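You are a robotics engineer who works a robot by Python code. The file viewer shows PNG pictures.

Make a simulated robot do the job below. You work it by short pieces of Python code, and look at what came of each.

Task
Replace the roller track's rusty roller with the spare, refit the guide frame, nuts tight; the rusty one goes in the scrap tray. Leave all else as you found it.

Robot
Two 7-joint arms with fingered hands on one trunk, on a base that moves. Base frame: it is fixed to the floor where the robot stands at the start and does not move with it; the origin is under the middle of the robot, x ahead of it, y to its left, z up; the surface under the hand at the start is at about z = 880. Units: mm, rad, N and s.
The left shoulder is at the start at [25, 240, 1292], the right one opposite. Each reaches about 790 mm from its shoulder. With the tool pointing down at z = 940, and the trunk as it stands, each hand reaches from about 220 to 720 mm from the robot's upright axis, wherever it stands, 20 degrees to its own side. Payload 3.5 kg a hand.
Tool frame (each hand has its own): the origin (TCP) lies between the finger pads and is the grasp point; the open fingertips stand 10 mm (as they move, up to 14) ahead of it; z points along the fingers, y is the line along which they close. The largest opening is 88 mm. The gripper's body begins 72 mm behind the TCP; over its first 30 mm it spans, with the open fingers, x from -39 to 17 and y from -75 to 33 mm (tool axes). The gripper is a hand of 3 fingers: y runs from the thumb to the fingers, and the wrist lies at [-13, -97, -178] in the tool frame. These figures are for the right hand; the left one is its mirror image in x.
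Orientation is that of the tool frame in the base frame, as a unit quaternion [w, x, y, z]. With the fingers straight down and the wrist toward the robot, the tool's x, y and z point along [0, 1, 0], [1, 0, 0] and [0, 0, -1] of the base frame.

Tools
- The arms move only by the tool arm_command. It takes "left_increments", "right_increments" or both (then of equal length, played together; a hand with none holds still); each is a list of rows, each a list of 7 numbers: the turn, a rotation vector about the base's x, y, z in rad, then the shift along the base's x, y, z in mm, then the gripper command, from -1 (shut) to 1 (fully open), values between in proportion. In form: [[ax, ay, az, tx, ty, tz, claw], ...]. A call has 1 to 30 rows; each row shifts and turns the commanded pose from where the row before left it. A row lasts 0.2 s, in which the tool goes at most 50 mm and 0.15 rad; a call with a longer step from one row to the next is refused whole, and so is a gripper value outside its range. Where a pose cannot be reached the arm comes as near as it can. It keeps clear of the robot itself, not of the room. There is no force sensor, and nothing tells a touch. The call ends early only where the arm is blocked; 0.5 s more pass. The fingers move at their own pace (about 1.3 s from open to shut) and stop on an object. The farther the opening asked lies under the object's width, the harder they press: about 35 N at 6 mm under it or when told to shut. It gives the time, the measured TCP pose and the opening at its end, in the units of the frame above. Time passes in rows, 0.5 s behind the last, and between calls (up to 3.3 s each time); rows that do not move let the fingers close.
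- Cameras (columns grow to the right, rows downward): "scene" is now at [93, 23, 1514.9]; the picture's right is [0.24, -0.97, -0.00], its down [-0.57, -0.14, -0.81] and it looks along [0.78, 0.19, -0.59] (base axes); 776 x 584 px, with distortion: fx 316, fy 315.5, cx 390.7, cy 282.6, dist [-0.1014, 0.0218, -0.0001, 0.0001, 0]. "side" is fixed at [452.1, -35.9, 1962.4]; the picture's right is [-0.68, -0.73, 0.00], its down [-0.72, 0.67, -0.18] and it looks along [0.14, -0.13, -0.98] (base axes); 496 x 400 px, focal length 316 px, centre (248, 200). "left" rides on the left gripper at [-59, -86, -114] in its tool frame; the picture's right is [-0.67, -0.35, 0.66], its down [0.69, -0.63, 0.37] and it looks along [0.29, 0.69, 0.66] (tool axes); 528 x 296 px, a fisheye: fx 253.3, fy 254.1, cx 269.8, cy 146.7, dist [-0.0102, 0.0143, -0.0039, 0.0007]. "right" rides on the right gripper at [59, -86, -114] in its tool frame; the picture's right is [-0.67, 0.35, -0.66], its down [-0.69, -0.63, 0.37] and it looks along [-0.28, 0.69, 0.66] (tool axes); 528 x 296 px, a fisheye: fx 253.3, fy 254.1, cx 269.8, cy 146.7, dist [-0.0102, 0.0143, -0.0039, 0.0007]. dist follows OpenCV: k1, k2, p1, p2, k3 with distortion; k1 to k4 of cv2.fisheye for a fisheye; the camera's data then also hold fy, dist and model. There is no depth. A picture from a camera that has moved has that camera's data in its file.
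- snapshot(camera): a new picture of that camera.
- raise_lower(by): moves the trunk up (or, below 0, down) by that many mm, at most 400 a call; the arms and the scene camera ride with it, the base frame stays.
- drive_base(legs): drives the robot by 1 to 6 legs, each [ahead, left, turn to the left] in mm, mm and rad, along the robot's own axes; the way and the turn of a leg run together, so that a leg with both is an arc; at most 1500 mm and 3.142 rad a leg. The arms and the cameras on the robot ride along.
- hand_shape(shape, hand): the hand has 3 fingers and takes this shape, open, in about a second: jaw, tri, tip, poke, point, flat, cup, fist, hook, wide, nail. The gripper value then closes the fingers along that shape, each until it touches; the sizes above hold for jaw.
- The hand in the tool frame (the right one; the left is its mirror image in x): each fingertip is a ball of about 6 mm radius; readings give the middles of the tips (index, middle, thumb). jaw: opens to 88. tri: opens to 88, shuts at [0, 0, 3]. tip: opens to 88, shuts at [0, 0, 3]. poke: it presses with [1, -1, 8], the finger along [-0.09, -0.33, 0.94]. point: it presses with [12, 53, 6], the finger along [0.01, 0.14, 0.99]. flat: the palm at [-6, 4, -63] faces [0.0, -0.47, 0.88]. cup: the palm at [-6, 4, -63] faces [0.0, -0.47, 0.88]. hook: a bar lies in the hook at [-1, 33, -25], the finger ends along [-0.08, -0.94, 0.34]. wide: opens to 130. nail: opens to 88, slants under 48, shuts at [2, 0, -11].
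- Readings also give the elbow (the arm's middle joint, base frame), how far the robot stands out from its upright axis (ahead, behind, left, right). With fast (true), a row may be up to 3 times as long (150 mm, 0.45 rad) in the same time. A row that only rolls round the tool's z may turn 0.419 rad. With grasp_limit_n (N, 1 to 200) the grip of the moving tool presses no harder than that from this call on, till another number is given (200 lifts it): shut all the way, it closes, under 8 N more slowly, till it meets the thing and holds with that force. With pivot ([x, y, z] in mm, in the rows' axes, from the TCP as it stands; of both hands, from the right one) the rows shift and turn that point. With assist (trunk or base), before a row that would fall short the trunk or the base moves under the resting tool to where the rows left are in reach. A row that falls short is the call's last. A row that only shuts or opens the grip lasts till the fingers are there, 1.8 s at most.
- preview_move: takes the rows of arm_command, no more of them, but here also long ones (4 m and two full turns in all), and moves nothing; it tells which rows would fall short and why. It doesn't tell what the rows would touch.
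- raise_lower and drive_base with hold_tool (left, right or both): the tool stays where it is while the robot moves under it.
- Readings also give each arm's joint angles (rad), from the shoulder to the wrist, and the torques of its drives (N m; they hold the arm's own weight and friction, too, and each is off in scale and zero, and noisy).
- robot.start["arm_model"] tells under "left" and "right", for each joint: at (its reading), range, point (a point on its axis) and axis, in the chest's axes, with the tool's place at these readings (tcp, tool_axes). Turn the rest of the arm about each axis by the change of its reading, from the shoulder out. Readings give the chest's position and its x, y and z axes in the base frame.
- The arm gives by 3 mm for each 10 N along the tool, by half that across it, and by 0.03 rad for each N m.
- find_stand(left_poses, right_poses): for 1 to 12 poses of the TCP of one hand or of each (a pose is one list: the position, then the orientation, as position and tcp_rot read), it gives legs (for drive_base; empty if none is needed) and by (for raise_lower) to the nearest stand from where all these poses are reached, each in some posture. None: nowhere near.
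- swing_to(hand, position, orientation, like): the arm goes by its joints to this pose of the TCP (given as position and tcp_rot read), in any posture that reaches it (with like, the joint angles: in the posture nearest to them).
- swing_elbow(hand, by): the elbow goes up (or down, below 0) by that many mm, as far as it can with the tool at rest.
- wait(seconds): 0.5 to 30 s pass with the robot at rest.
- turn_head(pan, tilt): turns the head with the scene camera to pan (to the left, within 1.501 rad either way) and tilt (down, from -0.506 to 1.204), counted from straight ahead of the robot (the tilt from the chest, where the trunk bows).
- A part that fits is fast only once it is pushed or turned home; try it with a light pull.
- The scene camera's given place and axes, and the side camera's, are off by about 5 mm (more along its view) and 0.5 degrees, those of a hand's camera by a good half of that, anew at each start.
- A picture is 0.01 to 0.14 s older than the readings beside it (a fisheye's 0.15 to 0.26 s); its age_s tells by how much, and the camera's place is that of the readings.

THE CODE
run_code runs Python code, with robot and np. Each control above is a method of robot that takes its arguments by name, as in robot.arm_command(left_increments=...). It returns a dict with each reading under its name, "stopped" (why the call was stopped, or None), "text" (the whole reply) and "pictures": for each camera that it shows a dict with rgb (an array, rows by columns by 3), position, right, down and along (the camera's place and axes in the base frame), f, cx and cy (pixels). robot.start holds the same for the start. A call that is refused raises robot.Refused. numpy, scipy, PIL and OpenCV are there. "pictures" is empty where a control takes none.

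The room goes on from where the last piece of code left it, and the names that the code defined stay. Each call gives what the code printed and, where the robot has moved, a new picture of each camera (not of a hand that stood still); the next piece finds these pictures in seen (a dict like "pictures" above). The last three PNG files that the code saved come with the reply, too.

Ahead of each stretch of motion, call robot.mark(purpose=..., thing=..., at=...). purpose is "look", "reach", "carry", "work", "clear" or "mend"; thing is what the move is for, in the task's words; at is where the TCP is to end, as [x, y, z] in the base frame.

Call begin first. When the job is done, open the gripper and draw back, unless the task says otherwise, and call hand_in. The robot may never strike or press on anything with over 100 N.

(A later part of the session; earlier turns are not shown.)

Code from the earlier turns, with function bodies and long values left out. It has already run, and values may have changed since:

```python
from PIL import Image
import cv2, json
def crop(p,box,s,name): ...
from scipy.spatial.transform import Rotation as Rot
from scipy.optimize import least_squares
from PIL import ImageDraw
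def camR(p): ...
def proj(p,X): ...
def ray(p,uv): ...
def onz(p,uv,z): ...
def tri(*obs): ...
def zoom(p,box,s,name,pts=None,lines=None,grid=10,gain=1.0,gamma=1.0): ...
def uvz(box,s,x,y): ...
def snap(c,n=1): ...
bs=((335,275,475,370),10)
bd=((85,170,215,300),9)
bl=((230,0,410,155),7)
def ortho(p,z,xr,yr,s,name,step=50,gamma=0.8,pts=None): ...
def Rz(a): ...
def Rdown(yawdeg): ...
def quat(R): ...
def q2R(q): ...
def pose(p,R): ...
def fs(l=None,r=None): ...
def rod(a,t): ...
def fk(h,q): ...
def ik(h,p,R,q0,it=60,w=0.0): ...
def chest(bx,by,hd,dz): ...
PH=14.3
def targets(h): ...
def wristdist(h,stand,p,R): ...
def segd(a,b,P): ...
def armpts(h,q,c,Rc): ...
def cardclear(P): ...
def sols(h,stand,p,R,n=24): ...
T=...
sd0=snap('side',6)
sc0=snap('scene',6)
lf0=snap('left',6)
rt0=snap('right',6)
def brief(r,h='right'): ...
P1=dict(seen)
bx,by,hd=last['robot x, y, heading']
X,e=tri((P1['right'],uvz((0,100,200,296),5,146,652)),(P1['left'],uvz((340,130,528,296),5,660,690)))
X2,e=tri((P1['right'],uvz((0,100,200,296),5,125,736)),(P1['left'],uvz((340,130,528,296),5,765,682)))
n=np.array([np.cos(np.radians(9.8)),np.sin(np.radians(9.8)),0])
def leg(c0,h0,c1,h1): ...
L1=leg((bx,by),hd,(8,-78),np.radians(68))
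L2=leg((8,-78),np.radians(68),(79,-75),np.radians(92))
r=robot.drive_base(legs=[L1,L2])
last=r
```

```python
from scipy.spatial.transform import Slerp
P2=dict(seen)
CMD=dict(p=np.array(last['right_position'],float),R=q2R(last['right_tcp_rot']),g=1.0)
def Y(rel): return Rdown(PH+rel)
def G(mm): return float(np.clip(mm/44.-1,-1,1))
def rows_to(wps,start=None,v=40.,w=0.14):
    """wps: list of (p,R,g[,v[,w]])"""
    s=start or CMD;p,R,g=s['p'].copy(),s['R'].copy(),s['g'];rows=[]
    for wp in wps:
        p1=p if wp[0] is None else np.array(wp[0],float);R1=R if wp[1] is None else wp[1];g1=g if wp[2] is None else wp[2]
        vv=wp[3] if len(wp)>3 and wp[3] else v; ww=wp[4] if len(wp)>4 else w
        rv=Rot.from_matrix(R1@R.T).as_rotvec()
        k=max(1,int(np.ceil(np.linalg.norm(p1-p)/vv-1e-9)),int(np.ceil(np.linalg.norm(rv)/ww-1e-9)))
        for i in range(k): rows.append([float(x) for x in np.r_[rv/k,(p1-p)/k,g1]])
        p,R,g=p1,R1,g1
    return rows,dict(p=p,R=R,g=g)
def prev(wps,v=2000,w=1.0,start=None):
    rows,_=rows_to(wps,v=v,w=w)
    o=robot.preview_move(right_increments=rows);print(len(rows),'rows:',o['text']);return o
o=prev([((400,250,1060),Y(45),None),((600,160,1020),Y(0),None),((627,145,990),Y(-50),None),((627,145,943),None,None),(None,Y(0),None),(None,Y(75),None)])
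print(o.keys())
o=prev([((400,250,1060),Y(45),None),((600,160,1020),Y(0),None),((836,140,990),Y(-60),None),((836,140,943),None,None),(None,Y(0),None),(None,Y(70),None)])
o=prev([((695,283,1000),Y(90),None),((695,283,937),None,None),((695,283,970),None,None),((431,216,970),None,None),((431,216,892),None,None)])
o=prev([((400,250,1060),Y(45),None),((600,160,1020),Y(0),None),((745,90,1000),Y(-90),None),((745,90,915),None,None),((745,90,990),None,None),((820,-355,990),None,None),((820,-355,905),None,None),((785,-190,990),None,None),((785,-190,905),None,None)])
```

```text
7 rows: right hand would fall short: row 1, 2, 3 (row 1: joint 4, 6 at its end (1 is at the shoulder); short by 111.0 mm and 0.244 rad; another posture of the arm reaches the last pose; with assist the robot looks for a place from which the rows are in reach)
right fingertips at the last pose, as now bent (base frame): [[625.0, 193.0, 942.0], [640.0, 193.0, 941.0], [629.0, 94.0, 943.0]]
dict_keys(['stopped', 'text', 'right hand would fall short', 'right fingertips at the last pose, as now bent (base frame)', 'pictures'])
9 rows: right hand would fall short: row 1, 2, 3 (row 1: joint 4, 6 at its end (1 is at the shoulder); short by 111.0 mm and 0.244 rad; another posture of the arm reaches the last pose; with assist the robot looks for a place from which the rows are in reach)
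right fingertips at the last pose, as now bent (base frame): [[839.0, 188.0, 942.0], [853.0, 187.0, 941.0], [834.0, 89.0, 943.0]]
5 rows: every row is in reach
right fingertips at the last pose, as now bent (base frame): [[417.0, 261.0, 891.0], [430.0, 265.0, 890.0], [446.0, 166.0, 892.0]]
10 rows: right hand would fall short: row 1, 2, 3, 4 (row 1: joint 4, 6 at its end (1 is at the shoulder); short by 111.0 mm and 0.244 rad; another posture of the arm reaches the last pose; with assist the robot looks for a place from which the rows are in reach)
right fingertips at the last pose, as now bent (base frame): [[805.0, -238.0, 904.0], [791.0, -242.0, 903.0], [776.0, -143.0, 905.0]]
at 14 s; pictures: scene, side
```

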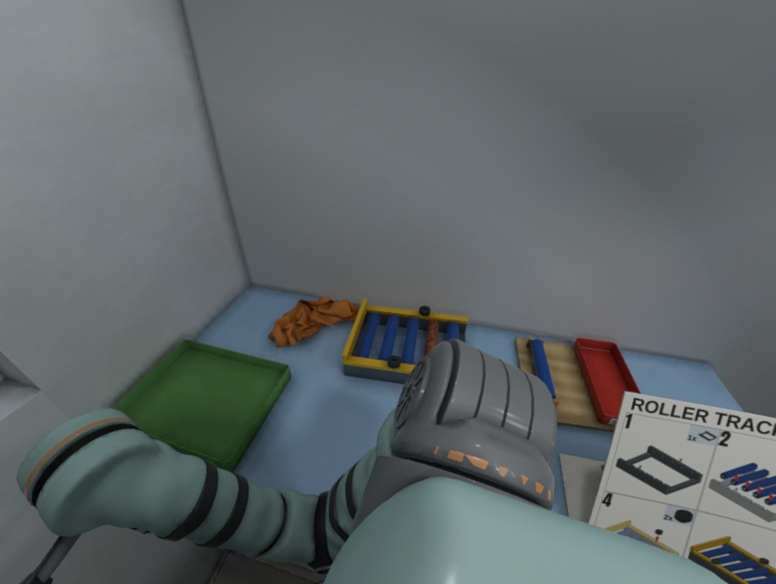

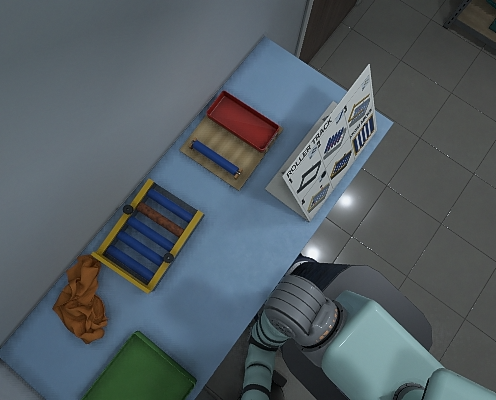

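```python
A_=((440,340,1030),Y(68),None);B_=((650,200,1010),Y(20),None)
o=prev([A_,B_,((627,145,990),Y(-50),None),((627,145,943),None,None),(None,Y(0),None),(None,Y(75),None)])
o=prev([A_,B_,((627,145,990),Y(-70),None),((627,145,943),None,None),(None,Y(-20),None),(None,Y(30),None),(None,Y(90),None)])
o=prev([A_,B_,((836,140,990),Y(-60),None),((836,140,943),None,None),(None,Y(0),None),(None,Y(70),None)])
o=prev([A_,B_,((745,90,1000),Y(-90),None),((745,90,915),None,None),((745,90,990),None,None),((820,-355,990),None,None),((820,-355,905),None,None),((785,-190,990),None,None),((785,-190,905),None,None)])
# camera in tool frame
Rt=q2R(last['right_tcp_rot']);pr=P2['right']
CAMP=Rt.T@(pr['position']-np.array(last['right_position']));CAMR=camR(pr)@Rt
print(CAMP,CAMR)
def vcam(p,R):
    c=dict(pr);c['position']=np.array(p)+R@CAMP;M=CAMR@R.T;c['right'],c['down'],c['along']=M;return c
def trackmodel(O=(587,263,876),ph=PH,L=303,W=222,H=45,rt=8,rw=20,wt=12,wh=30):
    a=np.array([np.cos(np.radians(ph)),np.sin(np.radians(ph)),0]);b=np.array([a[1],-a[0],0]);z=np.array([0,0,1.]);O=np.array(O,float)
    F=lambda u,v,w:O+b*u+a*v+z*w
    Ls=[]
    def box(u0,u1,v0,v1,w0,w1):
        for w in (w0,w1):
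            c=[F(u0,v0,w),F(u1,v0,w),F(u1,v1,w),F(u0,v1,w)]
            for i in range(4):Ls.append([c[i],c[(i+1)%4]])
        for u in (u0,u1):
            for v in (v0,v1):Ls.append([F(u,v,w0),F(u,v,w1)])
    box(0,L,0,rw,H,H+rt);box(0,L,W-rw,W,H,H+rt);box(0,wt,0,W,H,H+wh);Ls.append([F(0,0,0),F(L,0,0)])
    return Ls,F
def circ(c,r,n=24):
    t=np.linspace(0,2*np.pi,n+1);return np.array(c)+r*np.stack([np.cos(t),np.sin(t),0*t],1)
Ls,F=trackmodel();Ls+=[circ((627,145,947),16),circ((836,140,947),16)]
ims=[]
for p_,R_ in (((560,270,1020),Y(45)),(B_[0],B_[1]),((640,170,1000),Y(-15)),((627,145,985),Y(-50))):
    zoom(vcam(p_,R_),(0,0,528,296),1.3,'t.png',lines=Ls,grid=0);ims.append(np.array(Image.open('t.png')))
Image.fromarray(np.vstack([np.hstack(ims[:2]),np.hstack(ims[2:])])).save('a.png')
import os;os.remove('t.png')
```

```text
8 rows: every row is in reach
right fingertips at the last pose, as now bent (base frame): [[625.0, 193.0, 942.0], [640.0, 193.0, 941.0], [629.0, 94.0, 943.0]]
9 rows: every row is in reach
right fingertips at the last pose, as now bent (base frame): [[613.0, 190.0, 942.0], [626.0, 194.0, 941.0], [642.0, 95.0, 943.0]]
9 rows: every row is in reach
right fingertips at the last pose, as now bent (base frame): [[839.0, 188.0, 942.0], [853.0, 187.0, 941.0], [834.0, 89.0, 943.0]]
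10 rows: every row is in reach
right fingertips at the last pose, as now bent (base frame): [[805.0, -238.0, 904.0], [791.0, -242.0, 903.0], [776.0, -143.0, 905.0]]
[  57.634  -86.55  -114.277] [[-0.672  0.347 -0.655]
 [-0.683 -0.631  0.367]
 [-0.286  0.694  0.661]]
at 14 s; pictures: scene, side, a.png
```

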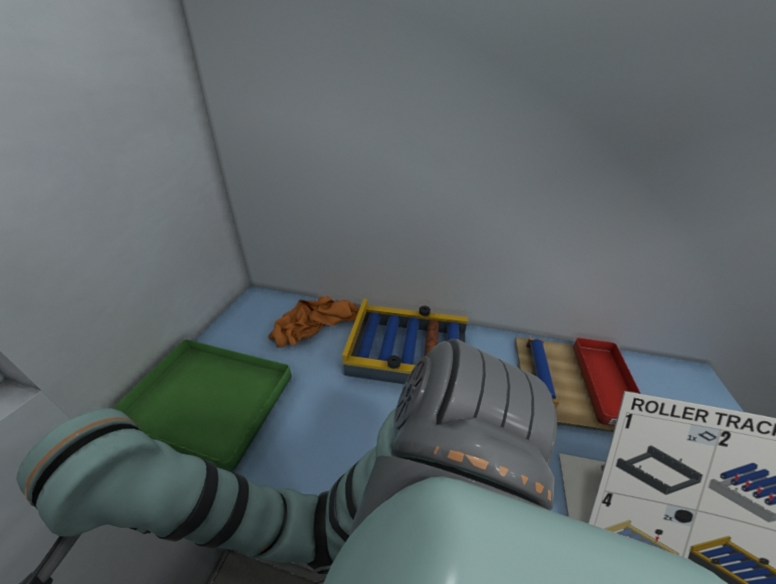

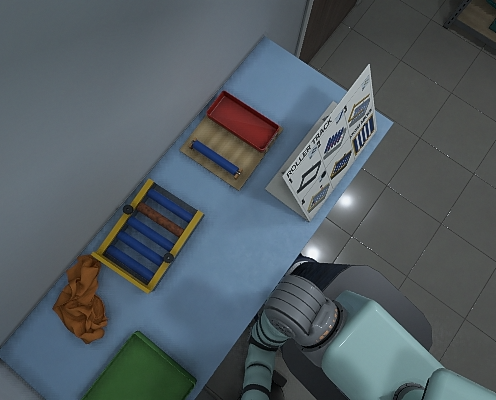

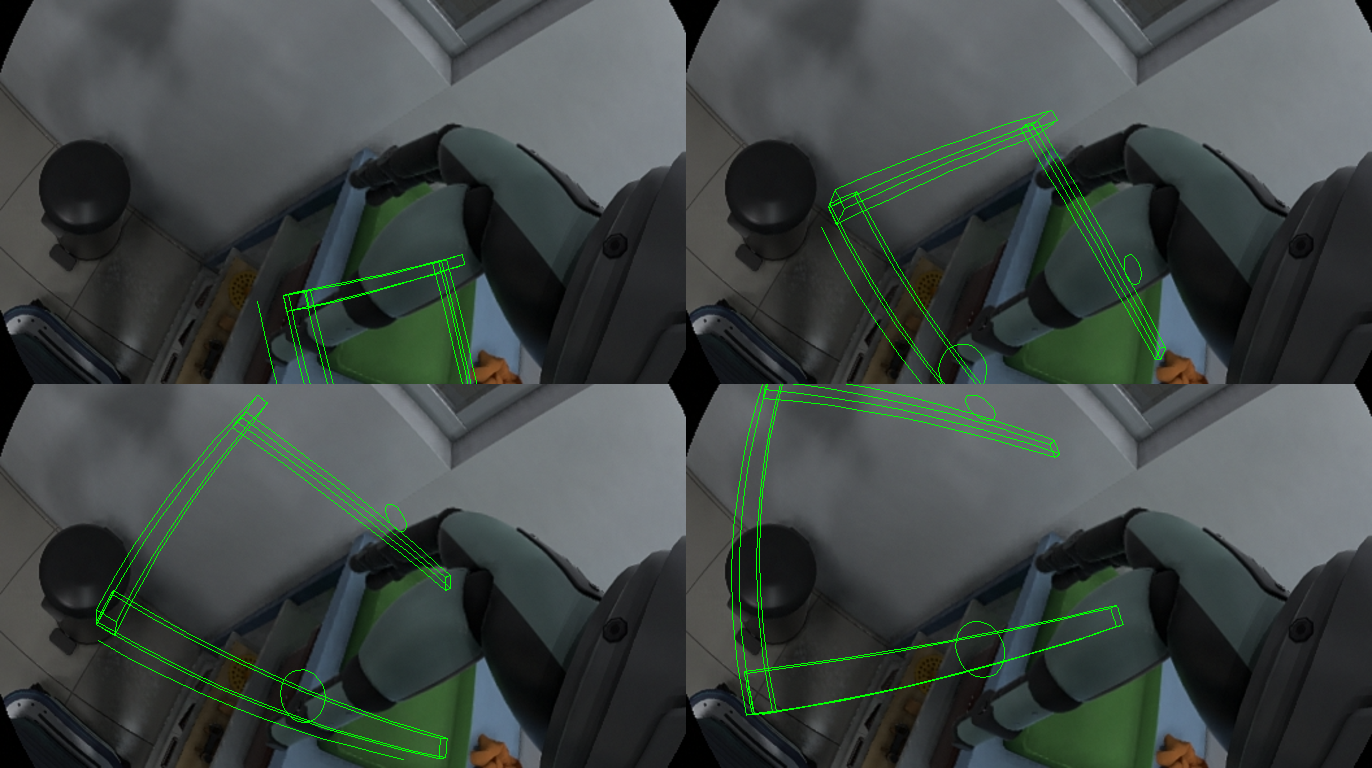

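```python
from scipy.interpolate import PchipInterpolator, CubicSpline
LOG=[]
def smooth(wps,v=42.,w=0.135,start=None,ease=True):
    """flowing path through wps (p,R,g); returns rows,end"""
    s=start or CMD;Ps=[s['p']];Rs=[s['R']];Gs=[s['g']]
    for p,R,g in wps:
        Ps.append(Ps[-1] if p is None else np.array(p,float));Rs.append(Rs[-1] if R is None else R);Gs.append(Gs[-1] if g is None else g)
    rv=[np.zeros(3)]
    for a,b in zip(Rs[:-1],Rs[1:]): rv.append(rv[-1]+Rot.from_matrix(b@a.T).as_rotvec())
    X=np.hstack([np.array(Ps),np.array(rv)])
    d=np.maximum(np.maximum(np.linalg.norm(np.diff(X[:,:3],axis=0),axis=1)/v,np.linalg.norm(np.diff(X[:,3:],axis=0),axis=1)/w),0.5)
    t=np.r_[0,np.cumsum(d)];f=PchipInterpolator(t,X)
    N=int(np.ceil(t[-1]))+(1 if ease else 0)
    while True:
        wt=np.ones(N)
        if ease and N>2: wt[0]=0.6;wt[-1]=0.5
        ts=np.r_[0,np.cumsum(wt)]/wt.sum()*t[-1];Z=f(ts);D=np.diff(Z,axis=0)
        if np.linalg.norm(D[:,:3],axis=1).max()<=min(49.5,v*1.15) and np.linalg.norm(D[:,3:],axis=1).max()<=0.148:break
        N+=1
    rows=[];R=Rs[0]
    for i in range(N):
        k=min(np.searchsorted(t,ts[i+1]-1e-6),len(Gs)-1)
        r_=D[i,3:]
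        if i==N-1: r_=Rot.from_matrix(Rs[-1]@R.T).as_rotvec()
        R=Rot.from_rotvec(r_).as_matrix()@R
        rows.append([float(x) for x in np.r_[r_,D[i,:3],Gs[k]]])
    return rows,dict(p=Ps[-1],R=Rs[-1],g=Gs[-1])
def run(rows,end,show=True,**kw):
    global last
    assert len(rows)<=30,len(rows)
    r=robot.arm_command(right_increments=rows,**kw);last=r
    CMD.update(end)
    short=[k for k in r if 'short' in k]
    if r['stopped'] or short:
        print('!!',r['stopped'],[(k,r[k]) for k in short],r['text'][-300:])
        CMD.update(p=np.array(r['right_position'],float),R=q2R(r['right_tcp_rot']))
    LOG.append(r)
    if show:
        brief(r);print(' cmd',CMD['p'],'err',np.array(r['right_position'])-CMD['p'],np.degrees(Rot.from_matrix(q2R(r['right_tcp_rot'])@CMD['R'].T).as_rotvec()))
    return r
def go(wps,v=42.,w=0.135,show=True,check=True,**kw):
    rows,end=smooth(wps,v,w)
    if check:
        o=robot.preview_move(right_increments=rows)
        if 'every row is in reach' not in o['text']: print(o['text']);raise RuntimeError('not in reach')
    return run(rows,end,show,**kw)
VIEWS={}
def view(name,n=4):
    p=snap('right',n);p['tcp']=np.array(last['right_position'],float);p['R']=q2R(last['right_tcp_rot']);p['tips']=np.array(last['right_fingertips']);p['cmd']=dict(CMD)
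    VIEWS[name]=p;return p
robot.mark(purpose='reach',thing='near nut',at=[640,170,1000])
r=go([((440,340,1030),Y(68),G(60)),((620,240,1010),Y(25),G(60)),((640,170,1000),Y(-15),G(60))])
p=view('v1');zoom(p,(0,0,528,296),3,'a.png',lines=Ls,grid=20,gamma=0.7,pts=p['tcp']+p['tips']@p['R'].T)
```

```text
t 19.7 stopped None pos [642.4, 168.9, 1000.8] gap 58.9
 yaw(rel) -15.27 z axis [ 0.001  0.001 -1.   ] elbow [418.0, -32.1, 1004.2]
 q [-0.007, 0.267, 0.777, 2.175, 0.642, -2.421, 1.646] tau [3.34, 7.05, 1.97, 3.49, -0.23, 0.04, -0.03]
 tips [[5.0, 35.9, 3.4], [-9.7, 36.2, 3.5], [-0.4, -37.0, 2.0]] base [76.6, -73.0, 1.604] chest [77.9, -94.2, 1290.2]
 cmd [ 640.  170. 1000.] err [ 2.4 -1.1  0.8] [ 0.081 -0.082 -0.272]
at 20 s; pictures: scene, right, side, a.png
```

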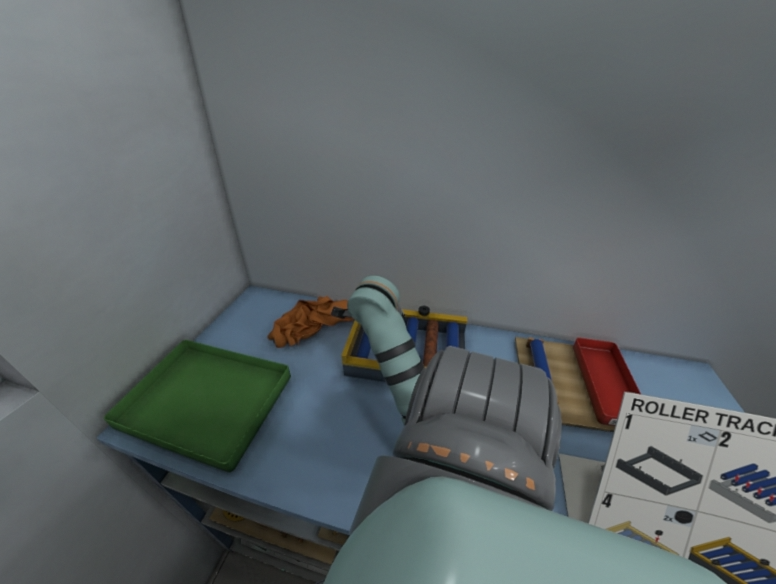

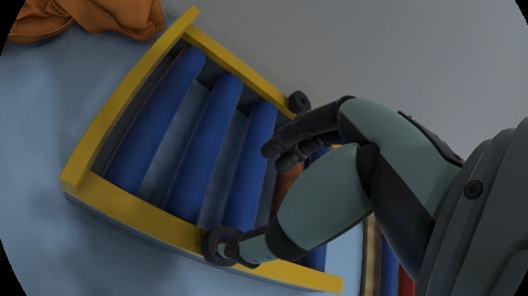

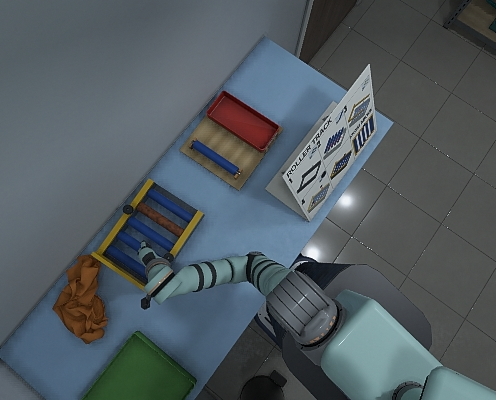

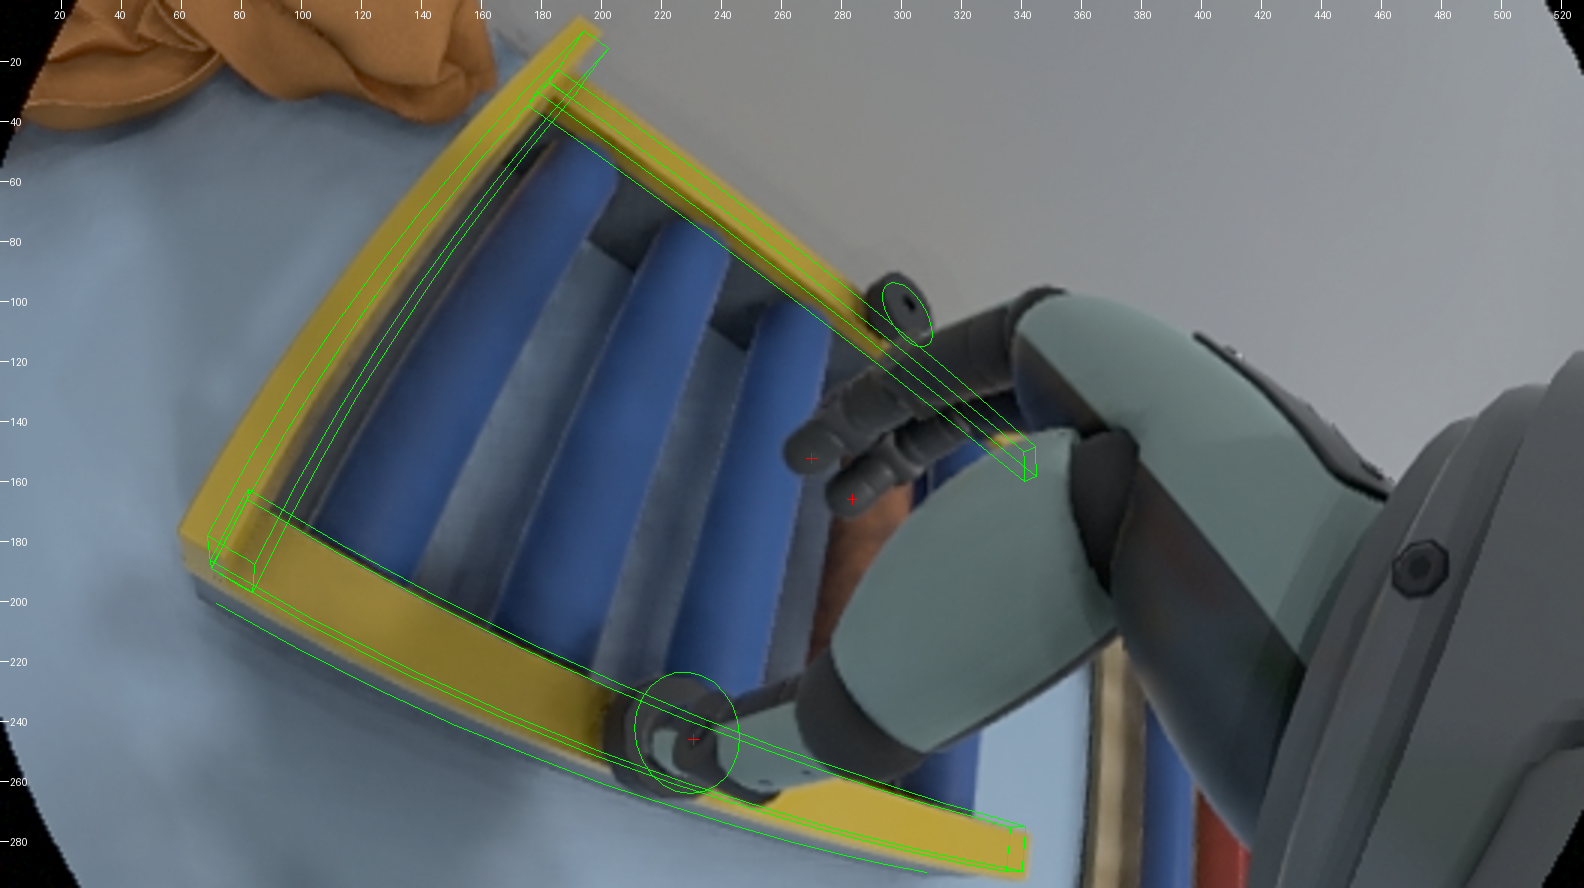

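```python
robot.mark(purpose='reach',thing='near nut',at=[623,149,978])
r=go([((623,149,978),Y(-65),G(56))])
p=view('v2');zoom(p,(0,0,528,296),3,'a.png',grid=20,gamma=0.6,pts=p['tcp']+p['tips']@p['R'].T)
zoom(VIEWS['v1'],(40,0,380,296),4,'b.png',grid=20,gamma=0.6)
```

```text
t 21.9 stopped None pos [624.7, 148.4, 977.9] gap 55.2
 yaw(rel) -65.15 z axis [ 0.003 -0.001 -1.   ] elbow [353.3, 71.8, 1011.1]
 q [0.346, 0.07, 0.979, 1.974, 0.152, -2.681, 2.225] tau [5.9, 5.82, -0.78, 3.45, -0.25, -0.1, -0.05]
 tips [[5.1, 33.5, 3.4], [-9.1, 34.4, 2.9], [0.5, -35.3, 1.7]] base [76.6, -73.0, 1.604] chest [77.7, -93.7, 1290.1]
 cmd [623. 149. 978.] err [ 1.7 -0.6 -0.1] [-0.069 -0.146 -0.147]
at 22 s; pictures: scene, right, side, a.png, b.png
```

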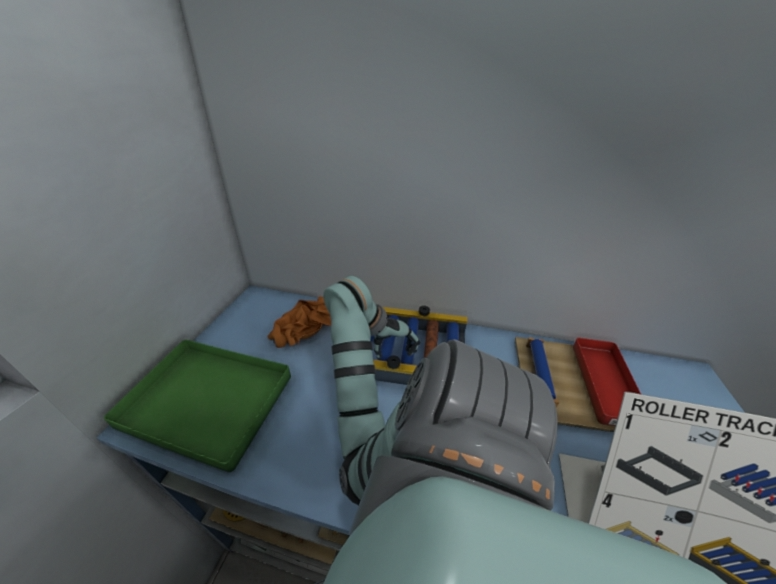

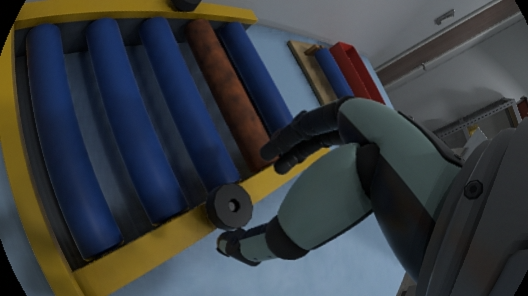

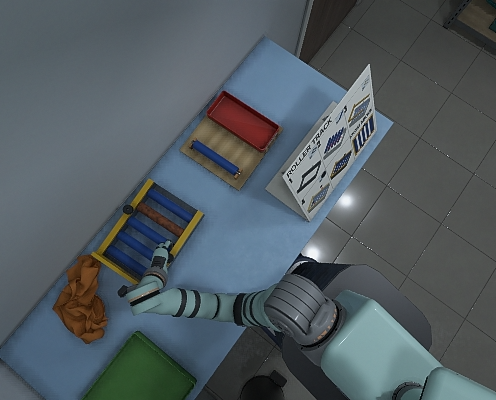

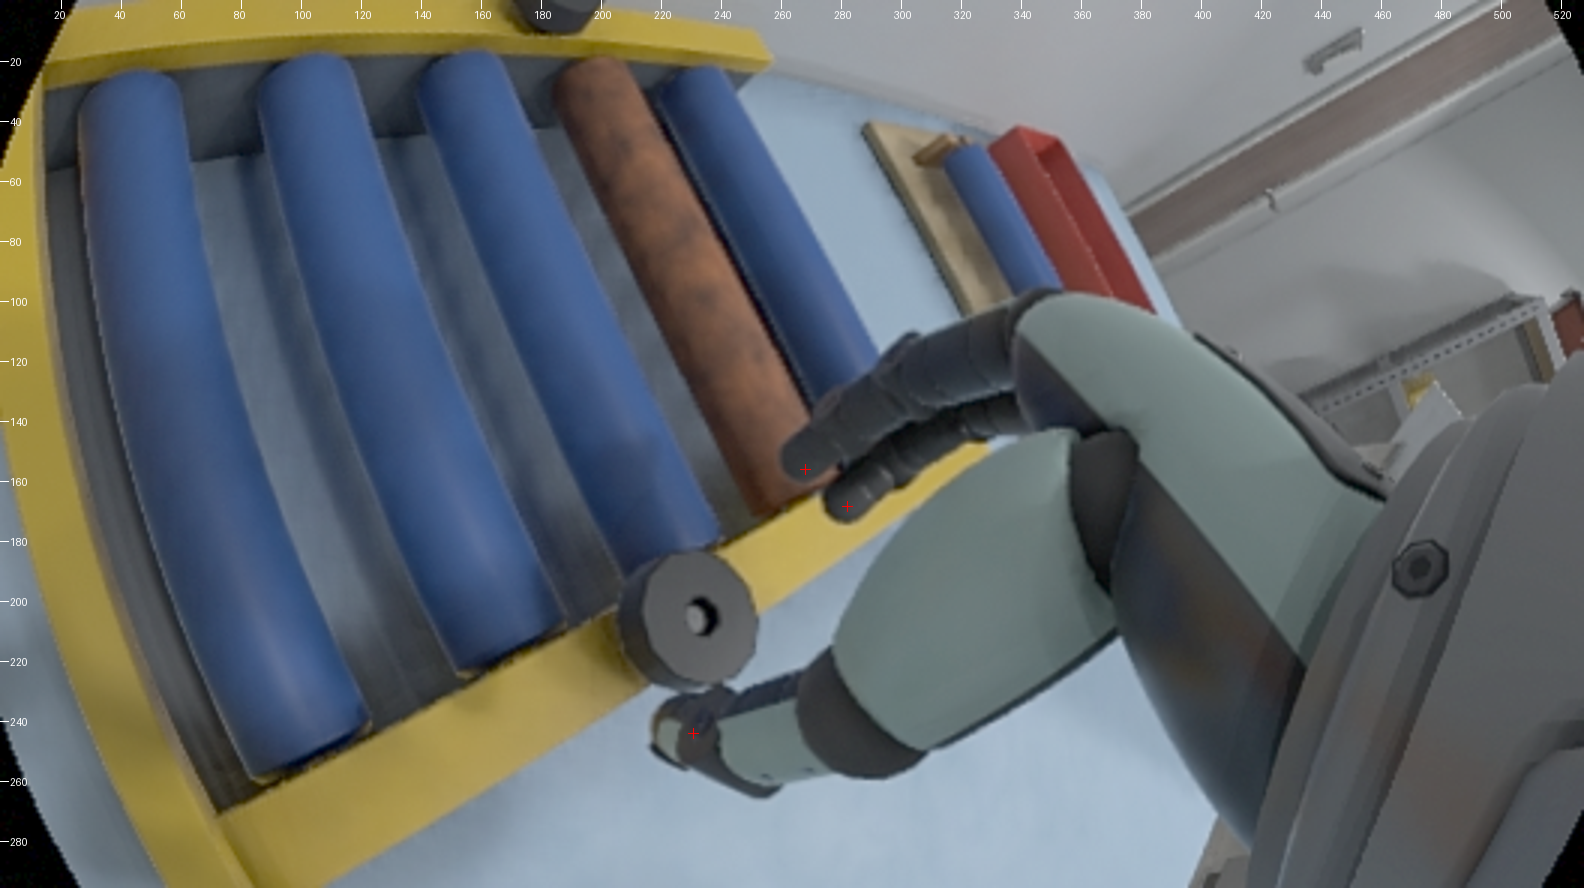

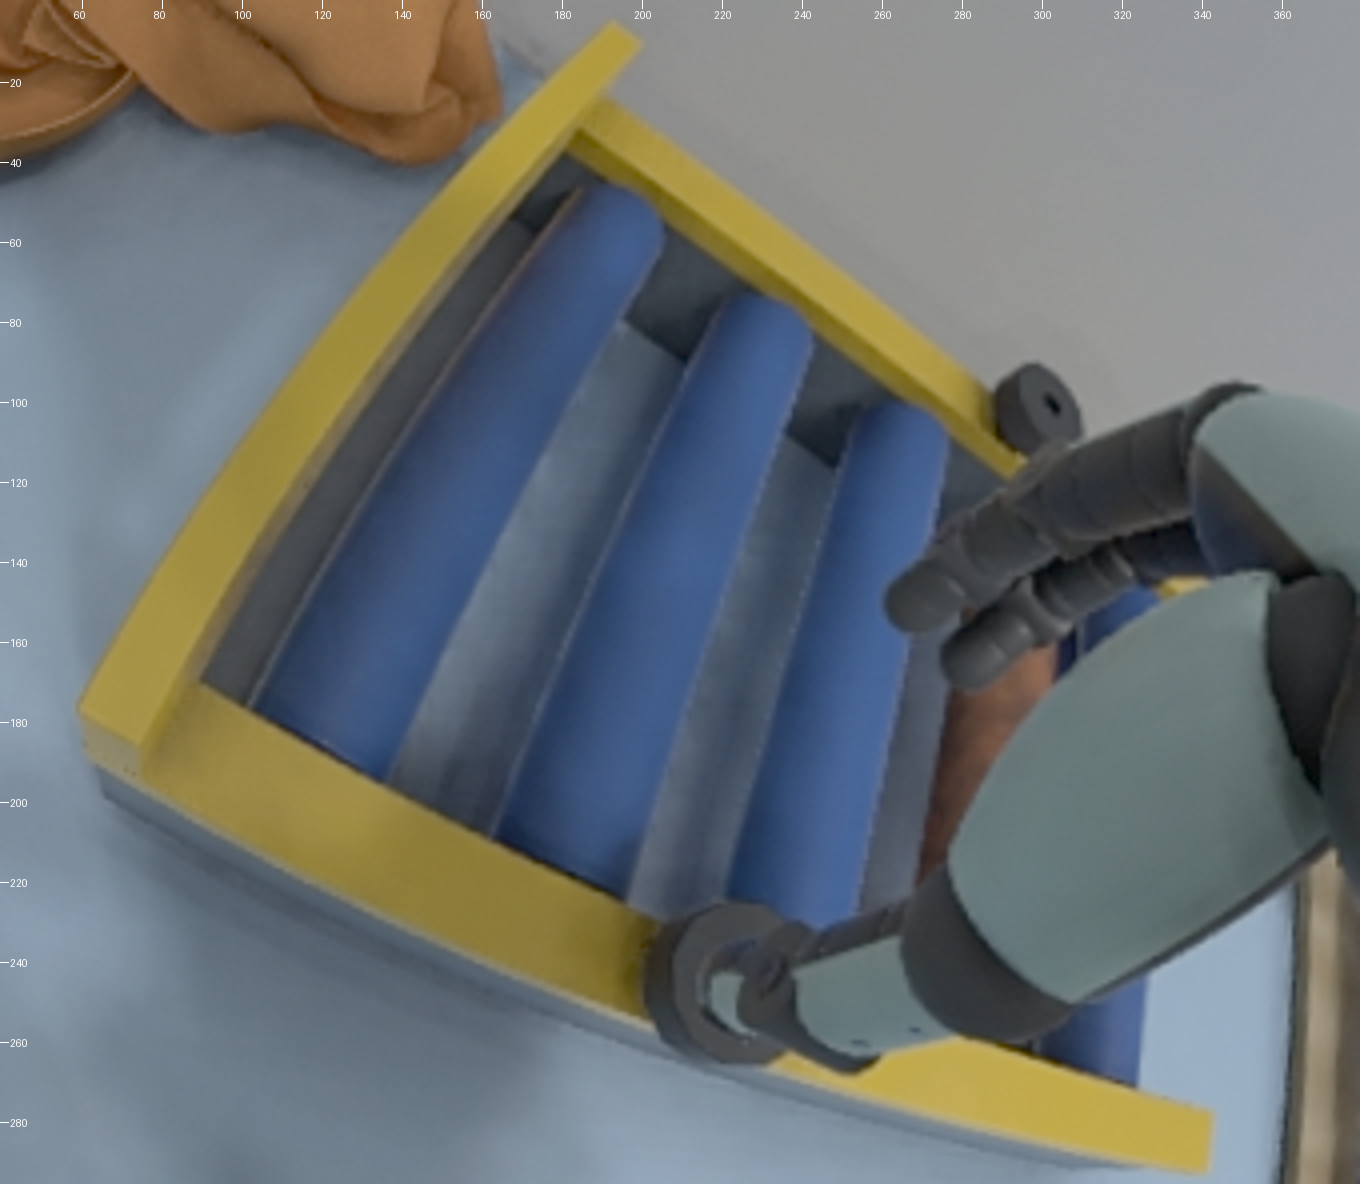

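```python
TP=dict(ox=585.,oy=267.,oz=876.,ph=14.3,L=305.,W=222.,H=45.,rt=8.,rw=22.,wt=12.,wh=30.,nNu=122.,nNv=11.,nFu=180.,nFv=211.,nz=71.,nR=16.,r0=40.,rp=56.,rz=36.,rr=14.)
def TF(tp):
    ph=np.radians(tp['ph']);a=np.array([np.cos(ph),np.sin(ph),0]);b=np.array([a[1],-a[0],0]);O=np.array([tp['ox'],tp['oy'],tp['oz']])
    return lambda u,v,w:O+b*u+a*v+np.array([0,0,w])
def ev(tp,s): return TF(tp)(*eval(s,{},tp))
def adj(p,d,tool=False):
    """camera with correction d (3 mm, 3 deg): in camera axes"""
    R=camR(p);c=dict(p);c['position']=p['position']+R.T@d[:3];M=Rot.from_rotvec(np.radians(d[3:])).as_matrix()@R
    c['right'],c['down'],c['along']=M;return c
CAMS={'sc0':(sc0,'scene'),'sd0':(sd0,'side'),'lf0':(lf0,'left'),'rt0':(rt0,'right'),'sc1':(P1['scene'],'scene'),'sc2':(P2['scene'],'scene'),'v1':(VIEWS['v1'],'right'),'v2':(VIEWS['v2'],'right')}
b1=((40,0,380,296),4);b2=((0,0,528,296),3);br=((95,0,345,170),5)
OBS=[('v1','(0,0,H+wh)',uvz(*b1,77,708)),('v1','(wt,0,H+wh)',uvz(*b1,139,746)),('v1','(0,W,H+wh)',uvz(*b1,614,20)),('v1','(wt,W,H+wh)',uvz(*b1,644,44)),
('v1','(wt,rw,H+rt)',uvz(*b1,200,680)),('v1','(L,rw,H+rt)',uvz(*b1,1213,1112)),('v1','(L,0,H+rt)',uvz(*b1,1207,1174)),('v1','(0,0,0)',uvz(*b1,104,795)),('v1','(nFu,nFv,nz)',uvz(*b1,1051,404)),
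('v2','(wt,rw,H+rt)',uvz(*b2,216,814)),('v2','(nNu,nNv,nz)',uvz(*b2,702,616)),('v2','(L,W,H+rt)',uvz(*b2,754,33)),
('sc0','(nNu,nNv,nz)',uvz(*bs,599,617)),('sc0','(nFu,nFv,nz)',uvz(*bs,779,134)),('sc0','(0,0,H+wh)',uvz(*bs,98,642)),('sc0','(0,W,H+wh)',uvz(*bs,180,100)),('sc0','(0,0,0)',uvz(*bs,120,845)),('sc0','(L,0,0)',uvz(*bs,1289,830)),('sc0','(L,W,H+rt)',uvz(*bs,1183,152)),
('sd0','(nNu,nNv,nz)',uvz(*bd,752,791)),('sd0','(nFu,nFv,nz)',uvz(*bd,387,354)),('sd0','(0,0,H+wh)',uvz(*bd,568,1112)),('sd0','(0,W,H+wh)',uvz(*bd,52,761)),('sd0','(L,0,H+rt)',uvz(*bd,1068,392)),('sd0','(L,W,H+rt)',uvz(*bd,577,73)),
('lf0','(nNu,nNv,nz)',uvz(*bl,738,443)),('lf0','(nFu,nFv,nz)',uvz(*bl,398,195)),('lf0','(0,0,H+wh)',uvz(*bl,468,886)),('lf0','(0,W,H+wh)',uvz(*bl,60,622)),('lf0','(0,0,0)',uvz(*bl,622,1018)),('lf0','(L,0,0)',uvz(*bl,1198,137)),
('rt0','(L,0,0)',uvz(*br,653,425)),('rt0','(L,rw,H+rt)',uvz(*br,756,315)),('rt0','(L,W,H+rt)',uvz(*br,862,90))]
EOBS=[]  # (cam, kind, spec, uv array)
FIX=[]   # (cam, world pt, uv, sigma)
CC={k:np.zeros(6) for k in ('scene','side','left','right')};VC={k:np.zeros(6) for k in CAMS}
def getcam(k,cc=None,vc=None):
    p,kind=CAMS[k];return adj(p,(cc or CC)[kind]+(vc or VC).get(k,np.zeros(6)))
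def edge_res(c,tp,kind,spec,rays):
    o=c['position'];D=rays@camR(c)
    if kind=='line':
        a,b=ev(tp,spec[0]),ev(tp,spec[1]);nn=np.cross(a-o,b-o);nn/=np.linalg.norm(nn);return D@nn*c['f']
    if kind=='cyl':
        a,b=ev(tp,spec[0]),ev(tp,spec[1]);ax=(b-a)/np.linalg.norm(b-a);rad=eval(spec[2],{},tp)
        m=np.cross(D,ax);mn=np.linalg.norm(m,axis=1);dist=np.abs(m@(a-o))/mn
        perp=np.linalg.norm(np.cross(a-o,ax));return (dist-rad)*mn/perp*c['f']
    if kind=='circ':
        a=ev(tp,spec[0]);rad=eval(spec[1],{},tp);t=(a[2]-o[2])/D[:,2];Q=o+D*t[:,None]
        return (np.linalg.norm(Q-a,axis=1)-rad)/t*c['f']*0.8
def fit(free=None,verbose=True):
    global TP
    keys=free or list(TP);ck=list(CC);vk=list(CAMS)
    for k in vk: VC.setdefault(k,np.zeros(6))
    T0=dict(TP)
    x0=np.r_[[TP[k] for k in keys],np.concatenate([CC[k] for k in ck]),np.concatenate([VC[k] for k in vk])]
    def un(x):
        tp=dict(TP);tp.update(zip(keys,x[:len(keys)]));i=len(keys)
        cc={k:x[i+6*j:i+6*j+6] for j,k in enumerate(ck)};i+=6*len(ck)
        vc={k:x[i+6*j:i+6*j+6] for j,k in enumerate(vk)};return tp,cc,vc
    def res(x):
        tp,cc,vc=un(x);cams={k:getcam(k,cc,vc) for k in vk};r=[]
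        for k,s,uv in OBS: r.append((proj(cams[k],ev(tp,s))[0]-uv)/0.6)
        for k,X,uv,sg in FIX: r.append((proj(cams[k],X)[0]-uv)/sg)
        for k,kind,spec,uv,rays in EOBS: r.append(edge_res(cams[k],tp,kind,spec,rays)/0.25/np.sqrt(max(1,len(uv)/3)))
        for k in ck: r.append(cc[k]/(np.array([4,4,6,.4,.4,.4]) if k in('scene','side') else np.array([2,2,3,.3,.3,.3])))
        for k in vk: r.append(vc[k]/(np.array([.6,.6,.6,.1,.1,.1]) if k not in('sc0','sd0','lf0','rt0','sc1') else np.array([1.5,1.5,1.5,.15,.15,.15])))
        r.append(np.array([(tp[k]-T0[k])/30 for k in keys]))
        return np.concatenate(r)
    s=least_squares(res,x0,loss='soft_l1',f_scale=2.0,max_nfev=25)
    tp,cc,vc=un(s.x);TP=tp;CC.update({k:v.copy() for k,v in cc.items()});VC.update({k:v.copy() for k,v in vc.items()})
    sdv=np.sqrt(np.diag(np.linalg.inv(s.jac.T@s.jac)))
    if verbose:
        print('cost',round(s.cost,1),len(s.fun));print({k:(round(float(tp[k]),2),round(float(sdv[i]),1)) for i,k in enumerate(keys)});print(CC)
        print('nutN',ev(TP,'(nNu,nNv,nz)'),'nutF',ev(TP,'(nFu,nFv,nz)'))
fit()
print(VC)
```

```text
cost 18.2 161
{'ox': (583.55, 1.2), 'oy': (263.75, 1.2), 'oz': (882.14, 2.8), 'ph': (14.02, 0.2), 'L': (300.17, 1.5), 'W': (220.88, 1.4), 'H': (43.38, 17.3), 'rt': (7.31, 17.3), 'rw': (20.04, 0.5), 'wt': (11.9, 0.4), 'wh': (29.06, 17.3), 'nNu': (122.55, 1.0), 'nNv': (9.79, 0.7), 'nFu': (177.01, 1.2), 'nFv': (209.28, 1.8), 'nz': (69.6, 1.4), 'nR': (16.0, 30.0), 'r0': (40.0, 30.0), 'rp': (56.0, 30.0), 'rz': (36.0, 30.0), 'rr': (14.0, 30.0)}
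{'scene': array([-0.267,  1.09 ,  0.769,  0.061,  0.178,  0.106]), 'side': array([ 0.092,  0.912, -0.48 ,  0.248, -0.11 , -0.265]), 'left': array([-1.948,  0.164,  0.662,  0.011,  0.128,  0.151]), 'right': array([1.387, 1.733, 3.775, 0.185, 0.139, 0.045])}
nutN [622.735 147.225 951.734] nutF [829.469 142.71  951.734]
{'sc0': array([-0.037,  0.152,  0.048,  0.008,  0.025,  0.015]), 'sd0': array([ 0.013,  0.128, -0.03 ,  0.034, -0.015, -0.036]), 'lf0': array([-1.043,  0.092,  0.165,  0.003,  0.031,  0.037]), 'rt0': array([ 0.523,  0.412, -0.011,  0.003, -0.059,  0.001]), 'sc1': array([ 0.,  0., -0., -0.,  0., -0.]), 'sc2': array([-0., -0.,  0., -0., -0., -0.]), 'v1': array([-0.17 ,  0.048,  0.271,  0.044,  0.045, -0.021]), 'v2': array([ 0.207,  0.03 , -0.136, -0.025, -0.003,  0.025])}
at 22 s; pictures: none, as the robot has not moved
```

```python
from scipy.ndimage import map_coordinates, gaussian_filter
HANDPOLY=np.array([(205,236),(225,222),(258,216),(272,200),(268,172),(254,160),(258,140),(295,105),(335,90),(360,88),(420,108),(470,150),(490,125),(528,105),(528,296),(410,296),(368,222),(305,260),(258,274),(212,265)],np.int32)
def handmask(extra=None):
    m=np.zeros((296,528),np.uint8);cv2.fillPoly(m,[HANDPOLY],1)
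    if extra is not None: cv2.fillPoly(m,[np.array(extra,np.int32)],1)
    return m
STATE=dict(frame=True,nutN=True,nutF=True,rollers=[0,1,2,3,4])
def prims(tp,st):
    g=lambda s:eval(s,{},tp)
    B=[g('(0,L,0,rw,0,H)'),g('(0,L,W-rw,W,0,H)')];C=[];V=[]
    if st['frame']: B+=[g('(0,L,0,rw,H,H+rt)'),g('(0,L,W-rw,W,H,H+rt)'),g('(0,wt,0,W,H,H+wh)')]
    for i in st['rollers']: C.append((tp['r0']+i*tp['rp'],tp['rz'],tp['rr']))
    if st['nutN']:V.append((tp['nNu'],tp['nNv']))
    if st['nutF']:V.append((tp['nFu'],tp['nFv']))
    return B,C,V
def visible(tp,st,o,X):
    F=TF(tp);O=F(0,0,0);M=np.array([F(1,0,0)-O,F(0,1,0)-O,F(0,0,1)-O])
    o=M@(o-O);X=(X-O)@M.T;d=o-X;d/=np.linalg.norm(d,axis=1)[:,None]
    Q=X[:,None,:]+d[:,None,:]*np.arange(1.5,200,1.0)[None,:,None]
    B,C,V=prims(tp,st);hit=np.zeros(len(X),bool);e=0.3
    for b in B: hit|=((Q[...,0]>b[0]+e)&(Q[...,0]<b[1]-e)&(Q[...,1]>b[2]+e)&(Q[...,1]<b[3]-e)&(Q[...,2]>b[4]-e)&(Q[...,2]<b[5]-e)).any(1)
    for u,w,r in C: hit|=((np.hypot(Q[...,0]-u,Q[...,2]-w)<r-e)&(Q[...,1]>tp['rw'])&(Q[...,1]<tp['W']-tp['rw'])).any(1)
    for u,v in V: hit|=((np.hypot(Q[...,0]-u,Q[...,1]-v)<tp['nR']+2)&(Q[...,2]>tp['H']+tp['rt'])&(Q[...,2]<tp['nz']-e)).any(1)
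    return ~hit
def chan(p,name):
    a=p['rgb'].astype(float);s=a.sum(2)+30
    if name=='y': c=(a[...,0]+a[...,1]-2*a[...,2])
    elif name=='b': c=(a[...,2]*2-a[...,0]-a[...,1])
    elif name=='r': c=(a[...,0]-a[...,2])
    else: c=a.mean(2)
    return gaussian_filter(c,0.5)
def findedge(p,ch,uv,nrm,rng_=3.,thr=3.):
    im=chan(p,ch);s=np.arange(-rng_-0.5,rng_+0.51,0.1)
    tg=np.stack([-nrm[:,1],nrm[:,0]],1);val=0
    for k in (-1,0,1):
        Q=uv[:,None,:]+nrm[:,None,:]*s[None,:,None]+k*tg[:,None,:]
        val=val+map_coordinates(im,[Q[...,1],Q[...,0]],order=3,mode='nearest')/3
    g=np.abs(val[:,10:]-val[:,:-10]);ss=s[5:-5];i=g.argmax(1);ok=(g.max(1)>thr)&(i>0)&(i<len(ss)-1)
    return uv+nrm*ss[i][:,None],ok
def camrays(p,uv): return np.array([camR(p)@ray(p,u) for u in uv])
def edges_for(k,st,rng_=3.,mask=None):
    c=getcam(k);o=c['position'];F=TF(TP);O=F(0,0,0);M=np.array([F(1,0,0)-O,F(0,1,0)-O,F(0,0,1)-O]);ol=M@(o-O);g=lambda s:eval(s,{},TP)
    E=[]
    def boxsil(u0,u1,v0,v1,w0,w1,ch,top_only=False,ends=True):
        for v,sg in ((v0,-1),(v1,1)):
            vis=(ol[1]-g(v))*sg>0
            w=w0 if vis else w1
            if abs(ol[1]-g(v))>8 or not vis: E.append(('line',(f'({u0}+14,{v},{w})',f'({u1}-2,{v},{w})'),ch))
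            if vis and abs(ol[1]-g(v))>80 and CAMS[k][1]=='right': E.append(('line',(f'({u0}+14,{v},{w1})',f'({u1}-2,{v},{w1})'),'l'))
        w=w0 if ol[0]>g(u1) else w1
        E.append(('line',(f'({u1},{v0}+3,{w})',f'({u1},{v1}-3,{w})'),ch))
    if st['frame']:
        boxsil('0','L','0','rw','H','H+rt','y');boxsil('0','L','W-rw','W','H','H+rt','y')
        for u,sg in (('0',-1),('wt',1)):
            w='H' if (ol[0]-g(u))*sg>0 else 'H+wh'
            E.append(('line',(f'({u},rw+5,{w})',f'({u},W-rw-5,{w})'),'y'))
        E.append(('line',('(2,W,H+wh)','(wt-2,W,H+wh)'),'y'))
    if ol[1]<-30:E.append(('line',('(5,0,0)','(L-5,0,0)'),'l'))
    if CAMS[k][1]=='right' or k=='sd0':
        for i in st['rollers']: E.append(('cyl',(f'(r0+{i}*rp,rw+12,rz)',f'(r0+{i}*rp,W-rw-12,rz)','rr'),'r' if (i==3 and st.get('rusty',True)) else 'b'))
    out=[]
    for kind,spec,ch in E:
        a,b=ev(TP,spec[0]),ev(TP,spec[1]);ax=(b-a)/np.linalg.norm(b-a)
        segs=[(a,b)]
        if kind=='cyl':
            d=(o-a)-ax*((o-a)@ax);D=np.linalg.norm(d);d/=D;s_=np.cross(ax,d);r=g(spec[2]);segs=[]
            for sg in(-1,1):
                off=r*(d*r/D+sg*s_*np.sqrt(1-(r/D)**2));segs.append((a+off,b+off))
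        for a,b in segs:
            Lp=np.linalg.norm(np.diff(proj(c,[a,b]),axis=0));N=int(np.clip(Lp/4,3,40))
            X=np.linspace(a,b,N);uv=proj(c,X);t=proj(c,X+ax*0.5)-uv;t/=np.linalg.norm(t,axis=1)[:,None];nr=np.stack([-t[:,1],t[:,0]],1)
            Hh,Ww=c['rgb'].shape[:2];ok=(uv[:,0]>5)&(uv[:,0]<Ww-5)&(uv[:,1]>5)&(uv[:,1]<Hh-5)&visible(TP,st,o,X)
            if CAMS[k][1] in('right','left'): ok&=np.hypot(uv[:,0]-269.8,uv[:,1]-146.7)<272
            if mask is not None: ok&=mask[np.clip(uv[:,1].round().astype(int),0,Hh-1),np.clip(uv[:,0].round().astype(int),0,Ww-1)]==0
            if ok.sum()<2: continue
            q,ok2=findedge(c,ch,uv[ok],nr[ok],rng_)
            if ok2.sum()>=2: out.append((k,kind,spec,q[ok2],camrays(c,q[ok2])))
    return out
def showedges(k,name,box=(0,0,528,296),s=3):
    c=getcam(k);zoom(c,box,s,name,grid=20,gamma=0.6);im=Image.open(name);d=ImageDraw.Draw(im)
    for kk,kind,spec,uv,rays in EOBS:
        if kk!=k:continue
        r=edge_res(c,TP,kind,spec,rays)
        for (u,v),e in zip(uv,r):
            x,y=(u+.5-box[0])*s,(v+.5-box[1])*s;d.ellipse([x-1.5,y-1.5,x+1.5,y+1.5],fill=(0,255,0) if abs(e)<0.7 else (255,0,0))
    im.save(name)
for k,uvs in (('v1',((805,451),(850,495))),('v2',((803,458),(846,500)))):
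    p=VIEWS[k]
    for i,u in enumerate(uvs): FIX.append((k,p['tcp']+p['R']@p['tips'][i],uvz(*b2,*u),1.2))
TP.update(H=42.7,rt=8,wh=29.7)
# roller start values from v2
c=getcam('v2');F=TF(TP);O=F(0,0,0);M=np.array([F(1,0,0)-O,F(0,1,0)-O,F(0,0,1)-O])
for u in ((148,300),(350,300),(548,300),(705,300),(815,280)): print(M@(onz(c,uvz(*b2,*u),TP['oz']+36)-O))
c=getcam('sd0')
for u in ((400,840),(500,705),(600,578),(680,445),(770,315)): print(M@(onz(c,uvz(*bd,*u),TP['oz']+36)-O))
```

```text
[ 35.171 131.962  36.   ]
[ 87.6   118.854  36.   ]
[145.93  106.391  36.   ]
[205.183  95.54   36.   ]
[267.243  94.778  36.   ]
[ 35.404 113.259  36.   ]
[ 93.735 111.563  36.   ]
[150.693 108.12   36.   ]
[206.381 112.12   36.   ]
[264.114 112.405  36.   ]
at 22 s; pictures: none, as the robot has not moved
```

```python
TP.update(r0=35.,rp=57.,rz=35.,rr=14.)
MASK={'v1':handmask([(198,220),(240,220),(240,270),(198,270)]),'v2':handmask(),'rt0':handmask([(200,260),(240,230),(260,270),(210,290)])}
STV={k:dict(STATE) for k in ('v1','v2','rt0','sd0','sc0','lf0')}
def refresh(rng_,keys=None):
    global EOBS
    keys=keys or list(STV)
    EOBS=[e for e in EOBS if e[0] not in keys or e[1]=='circ']
    for k in keys: EOBS+=edges_for(k,STV[k],rng_,MASK.get(k))
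for rg in (4,2.5,1.5):
    refresh(rg);fit(verbose=rg==1.5)
showedges('v1','a.png');showedges('v2','b.png');zoom(getcam('v2'),(195,175,265,240),14,'c.png',gamma=0.5,lines=[circ(ev(TP,'(nNu,nNv,nz)'),16),circ(ev(TP,'(nNu,nNv,H+rt)'),16),circ(ev(TP,'(nNu,nNv,nz)'),4)])
```

```text
cost 318.1 1684
{'ox': (583.01, 0.7), 'oy': (264.05, 0.7), 'oz': (882.27, 1.0), 'ph': (14.2, 0.2), 'L': (300.44, 1.0), 'W': (219.58, 0.8), 'H': (42.93, 0.3), 'rt': (9.13, 0.2), 'rw': (19.8, 0.1), 'wt': (10.77, 0.1), 'wh': (31.18, 0.3), 'nNu': (122.03, 0.7), 'nNv': (10.21, 0.4), 'nFu': (177.55, 1.0), 'nFv': (209.4, 1.5), 'nz': (70.03, 0.9), 'nR': (16.0, 30.0), 'r0': (37.89, 0.2), 'rp': (56.27, 0.2), 'rz': (30.92, 0.5), 'rr': (15.63, 0.1)}
{'scene': array([-0.755,  0.091,  1.084,  0.1  ,  0.14 ,  0.06 ]), 'side': array([-1.303, -0.676, -4.852,  0.353, -0.284, -0.286]), 'left': array([-3.884,  0.85 ,  1.306,  0.017, -0.026,  0.194]), 'right': array([ 0.755,  1.299,  3.157,  0.192, -0.021,  0.127])}
nutN [622.836 148.251 952.307] nutF [829.565 143.284 952.307]
at 22 s; pictures: a.png, b.png, c.png
```

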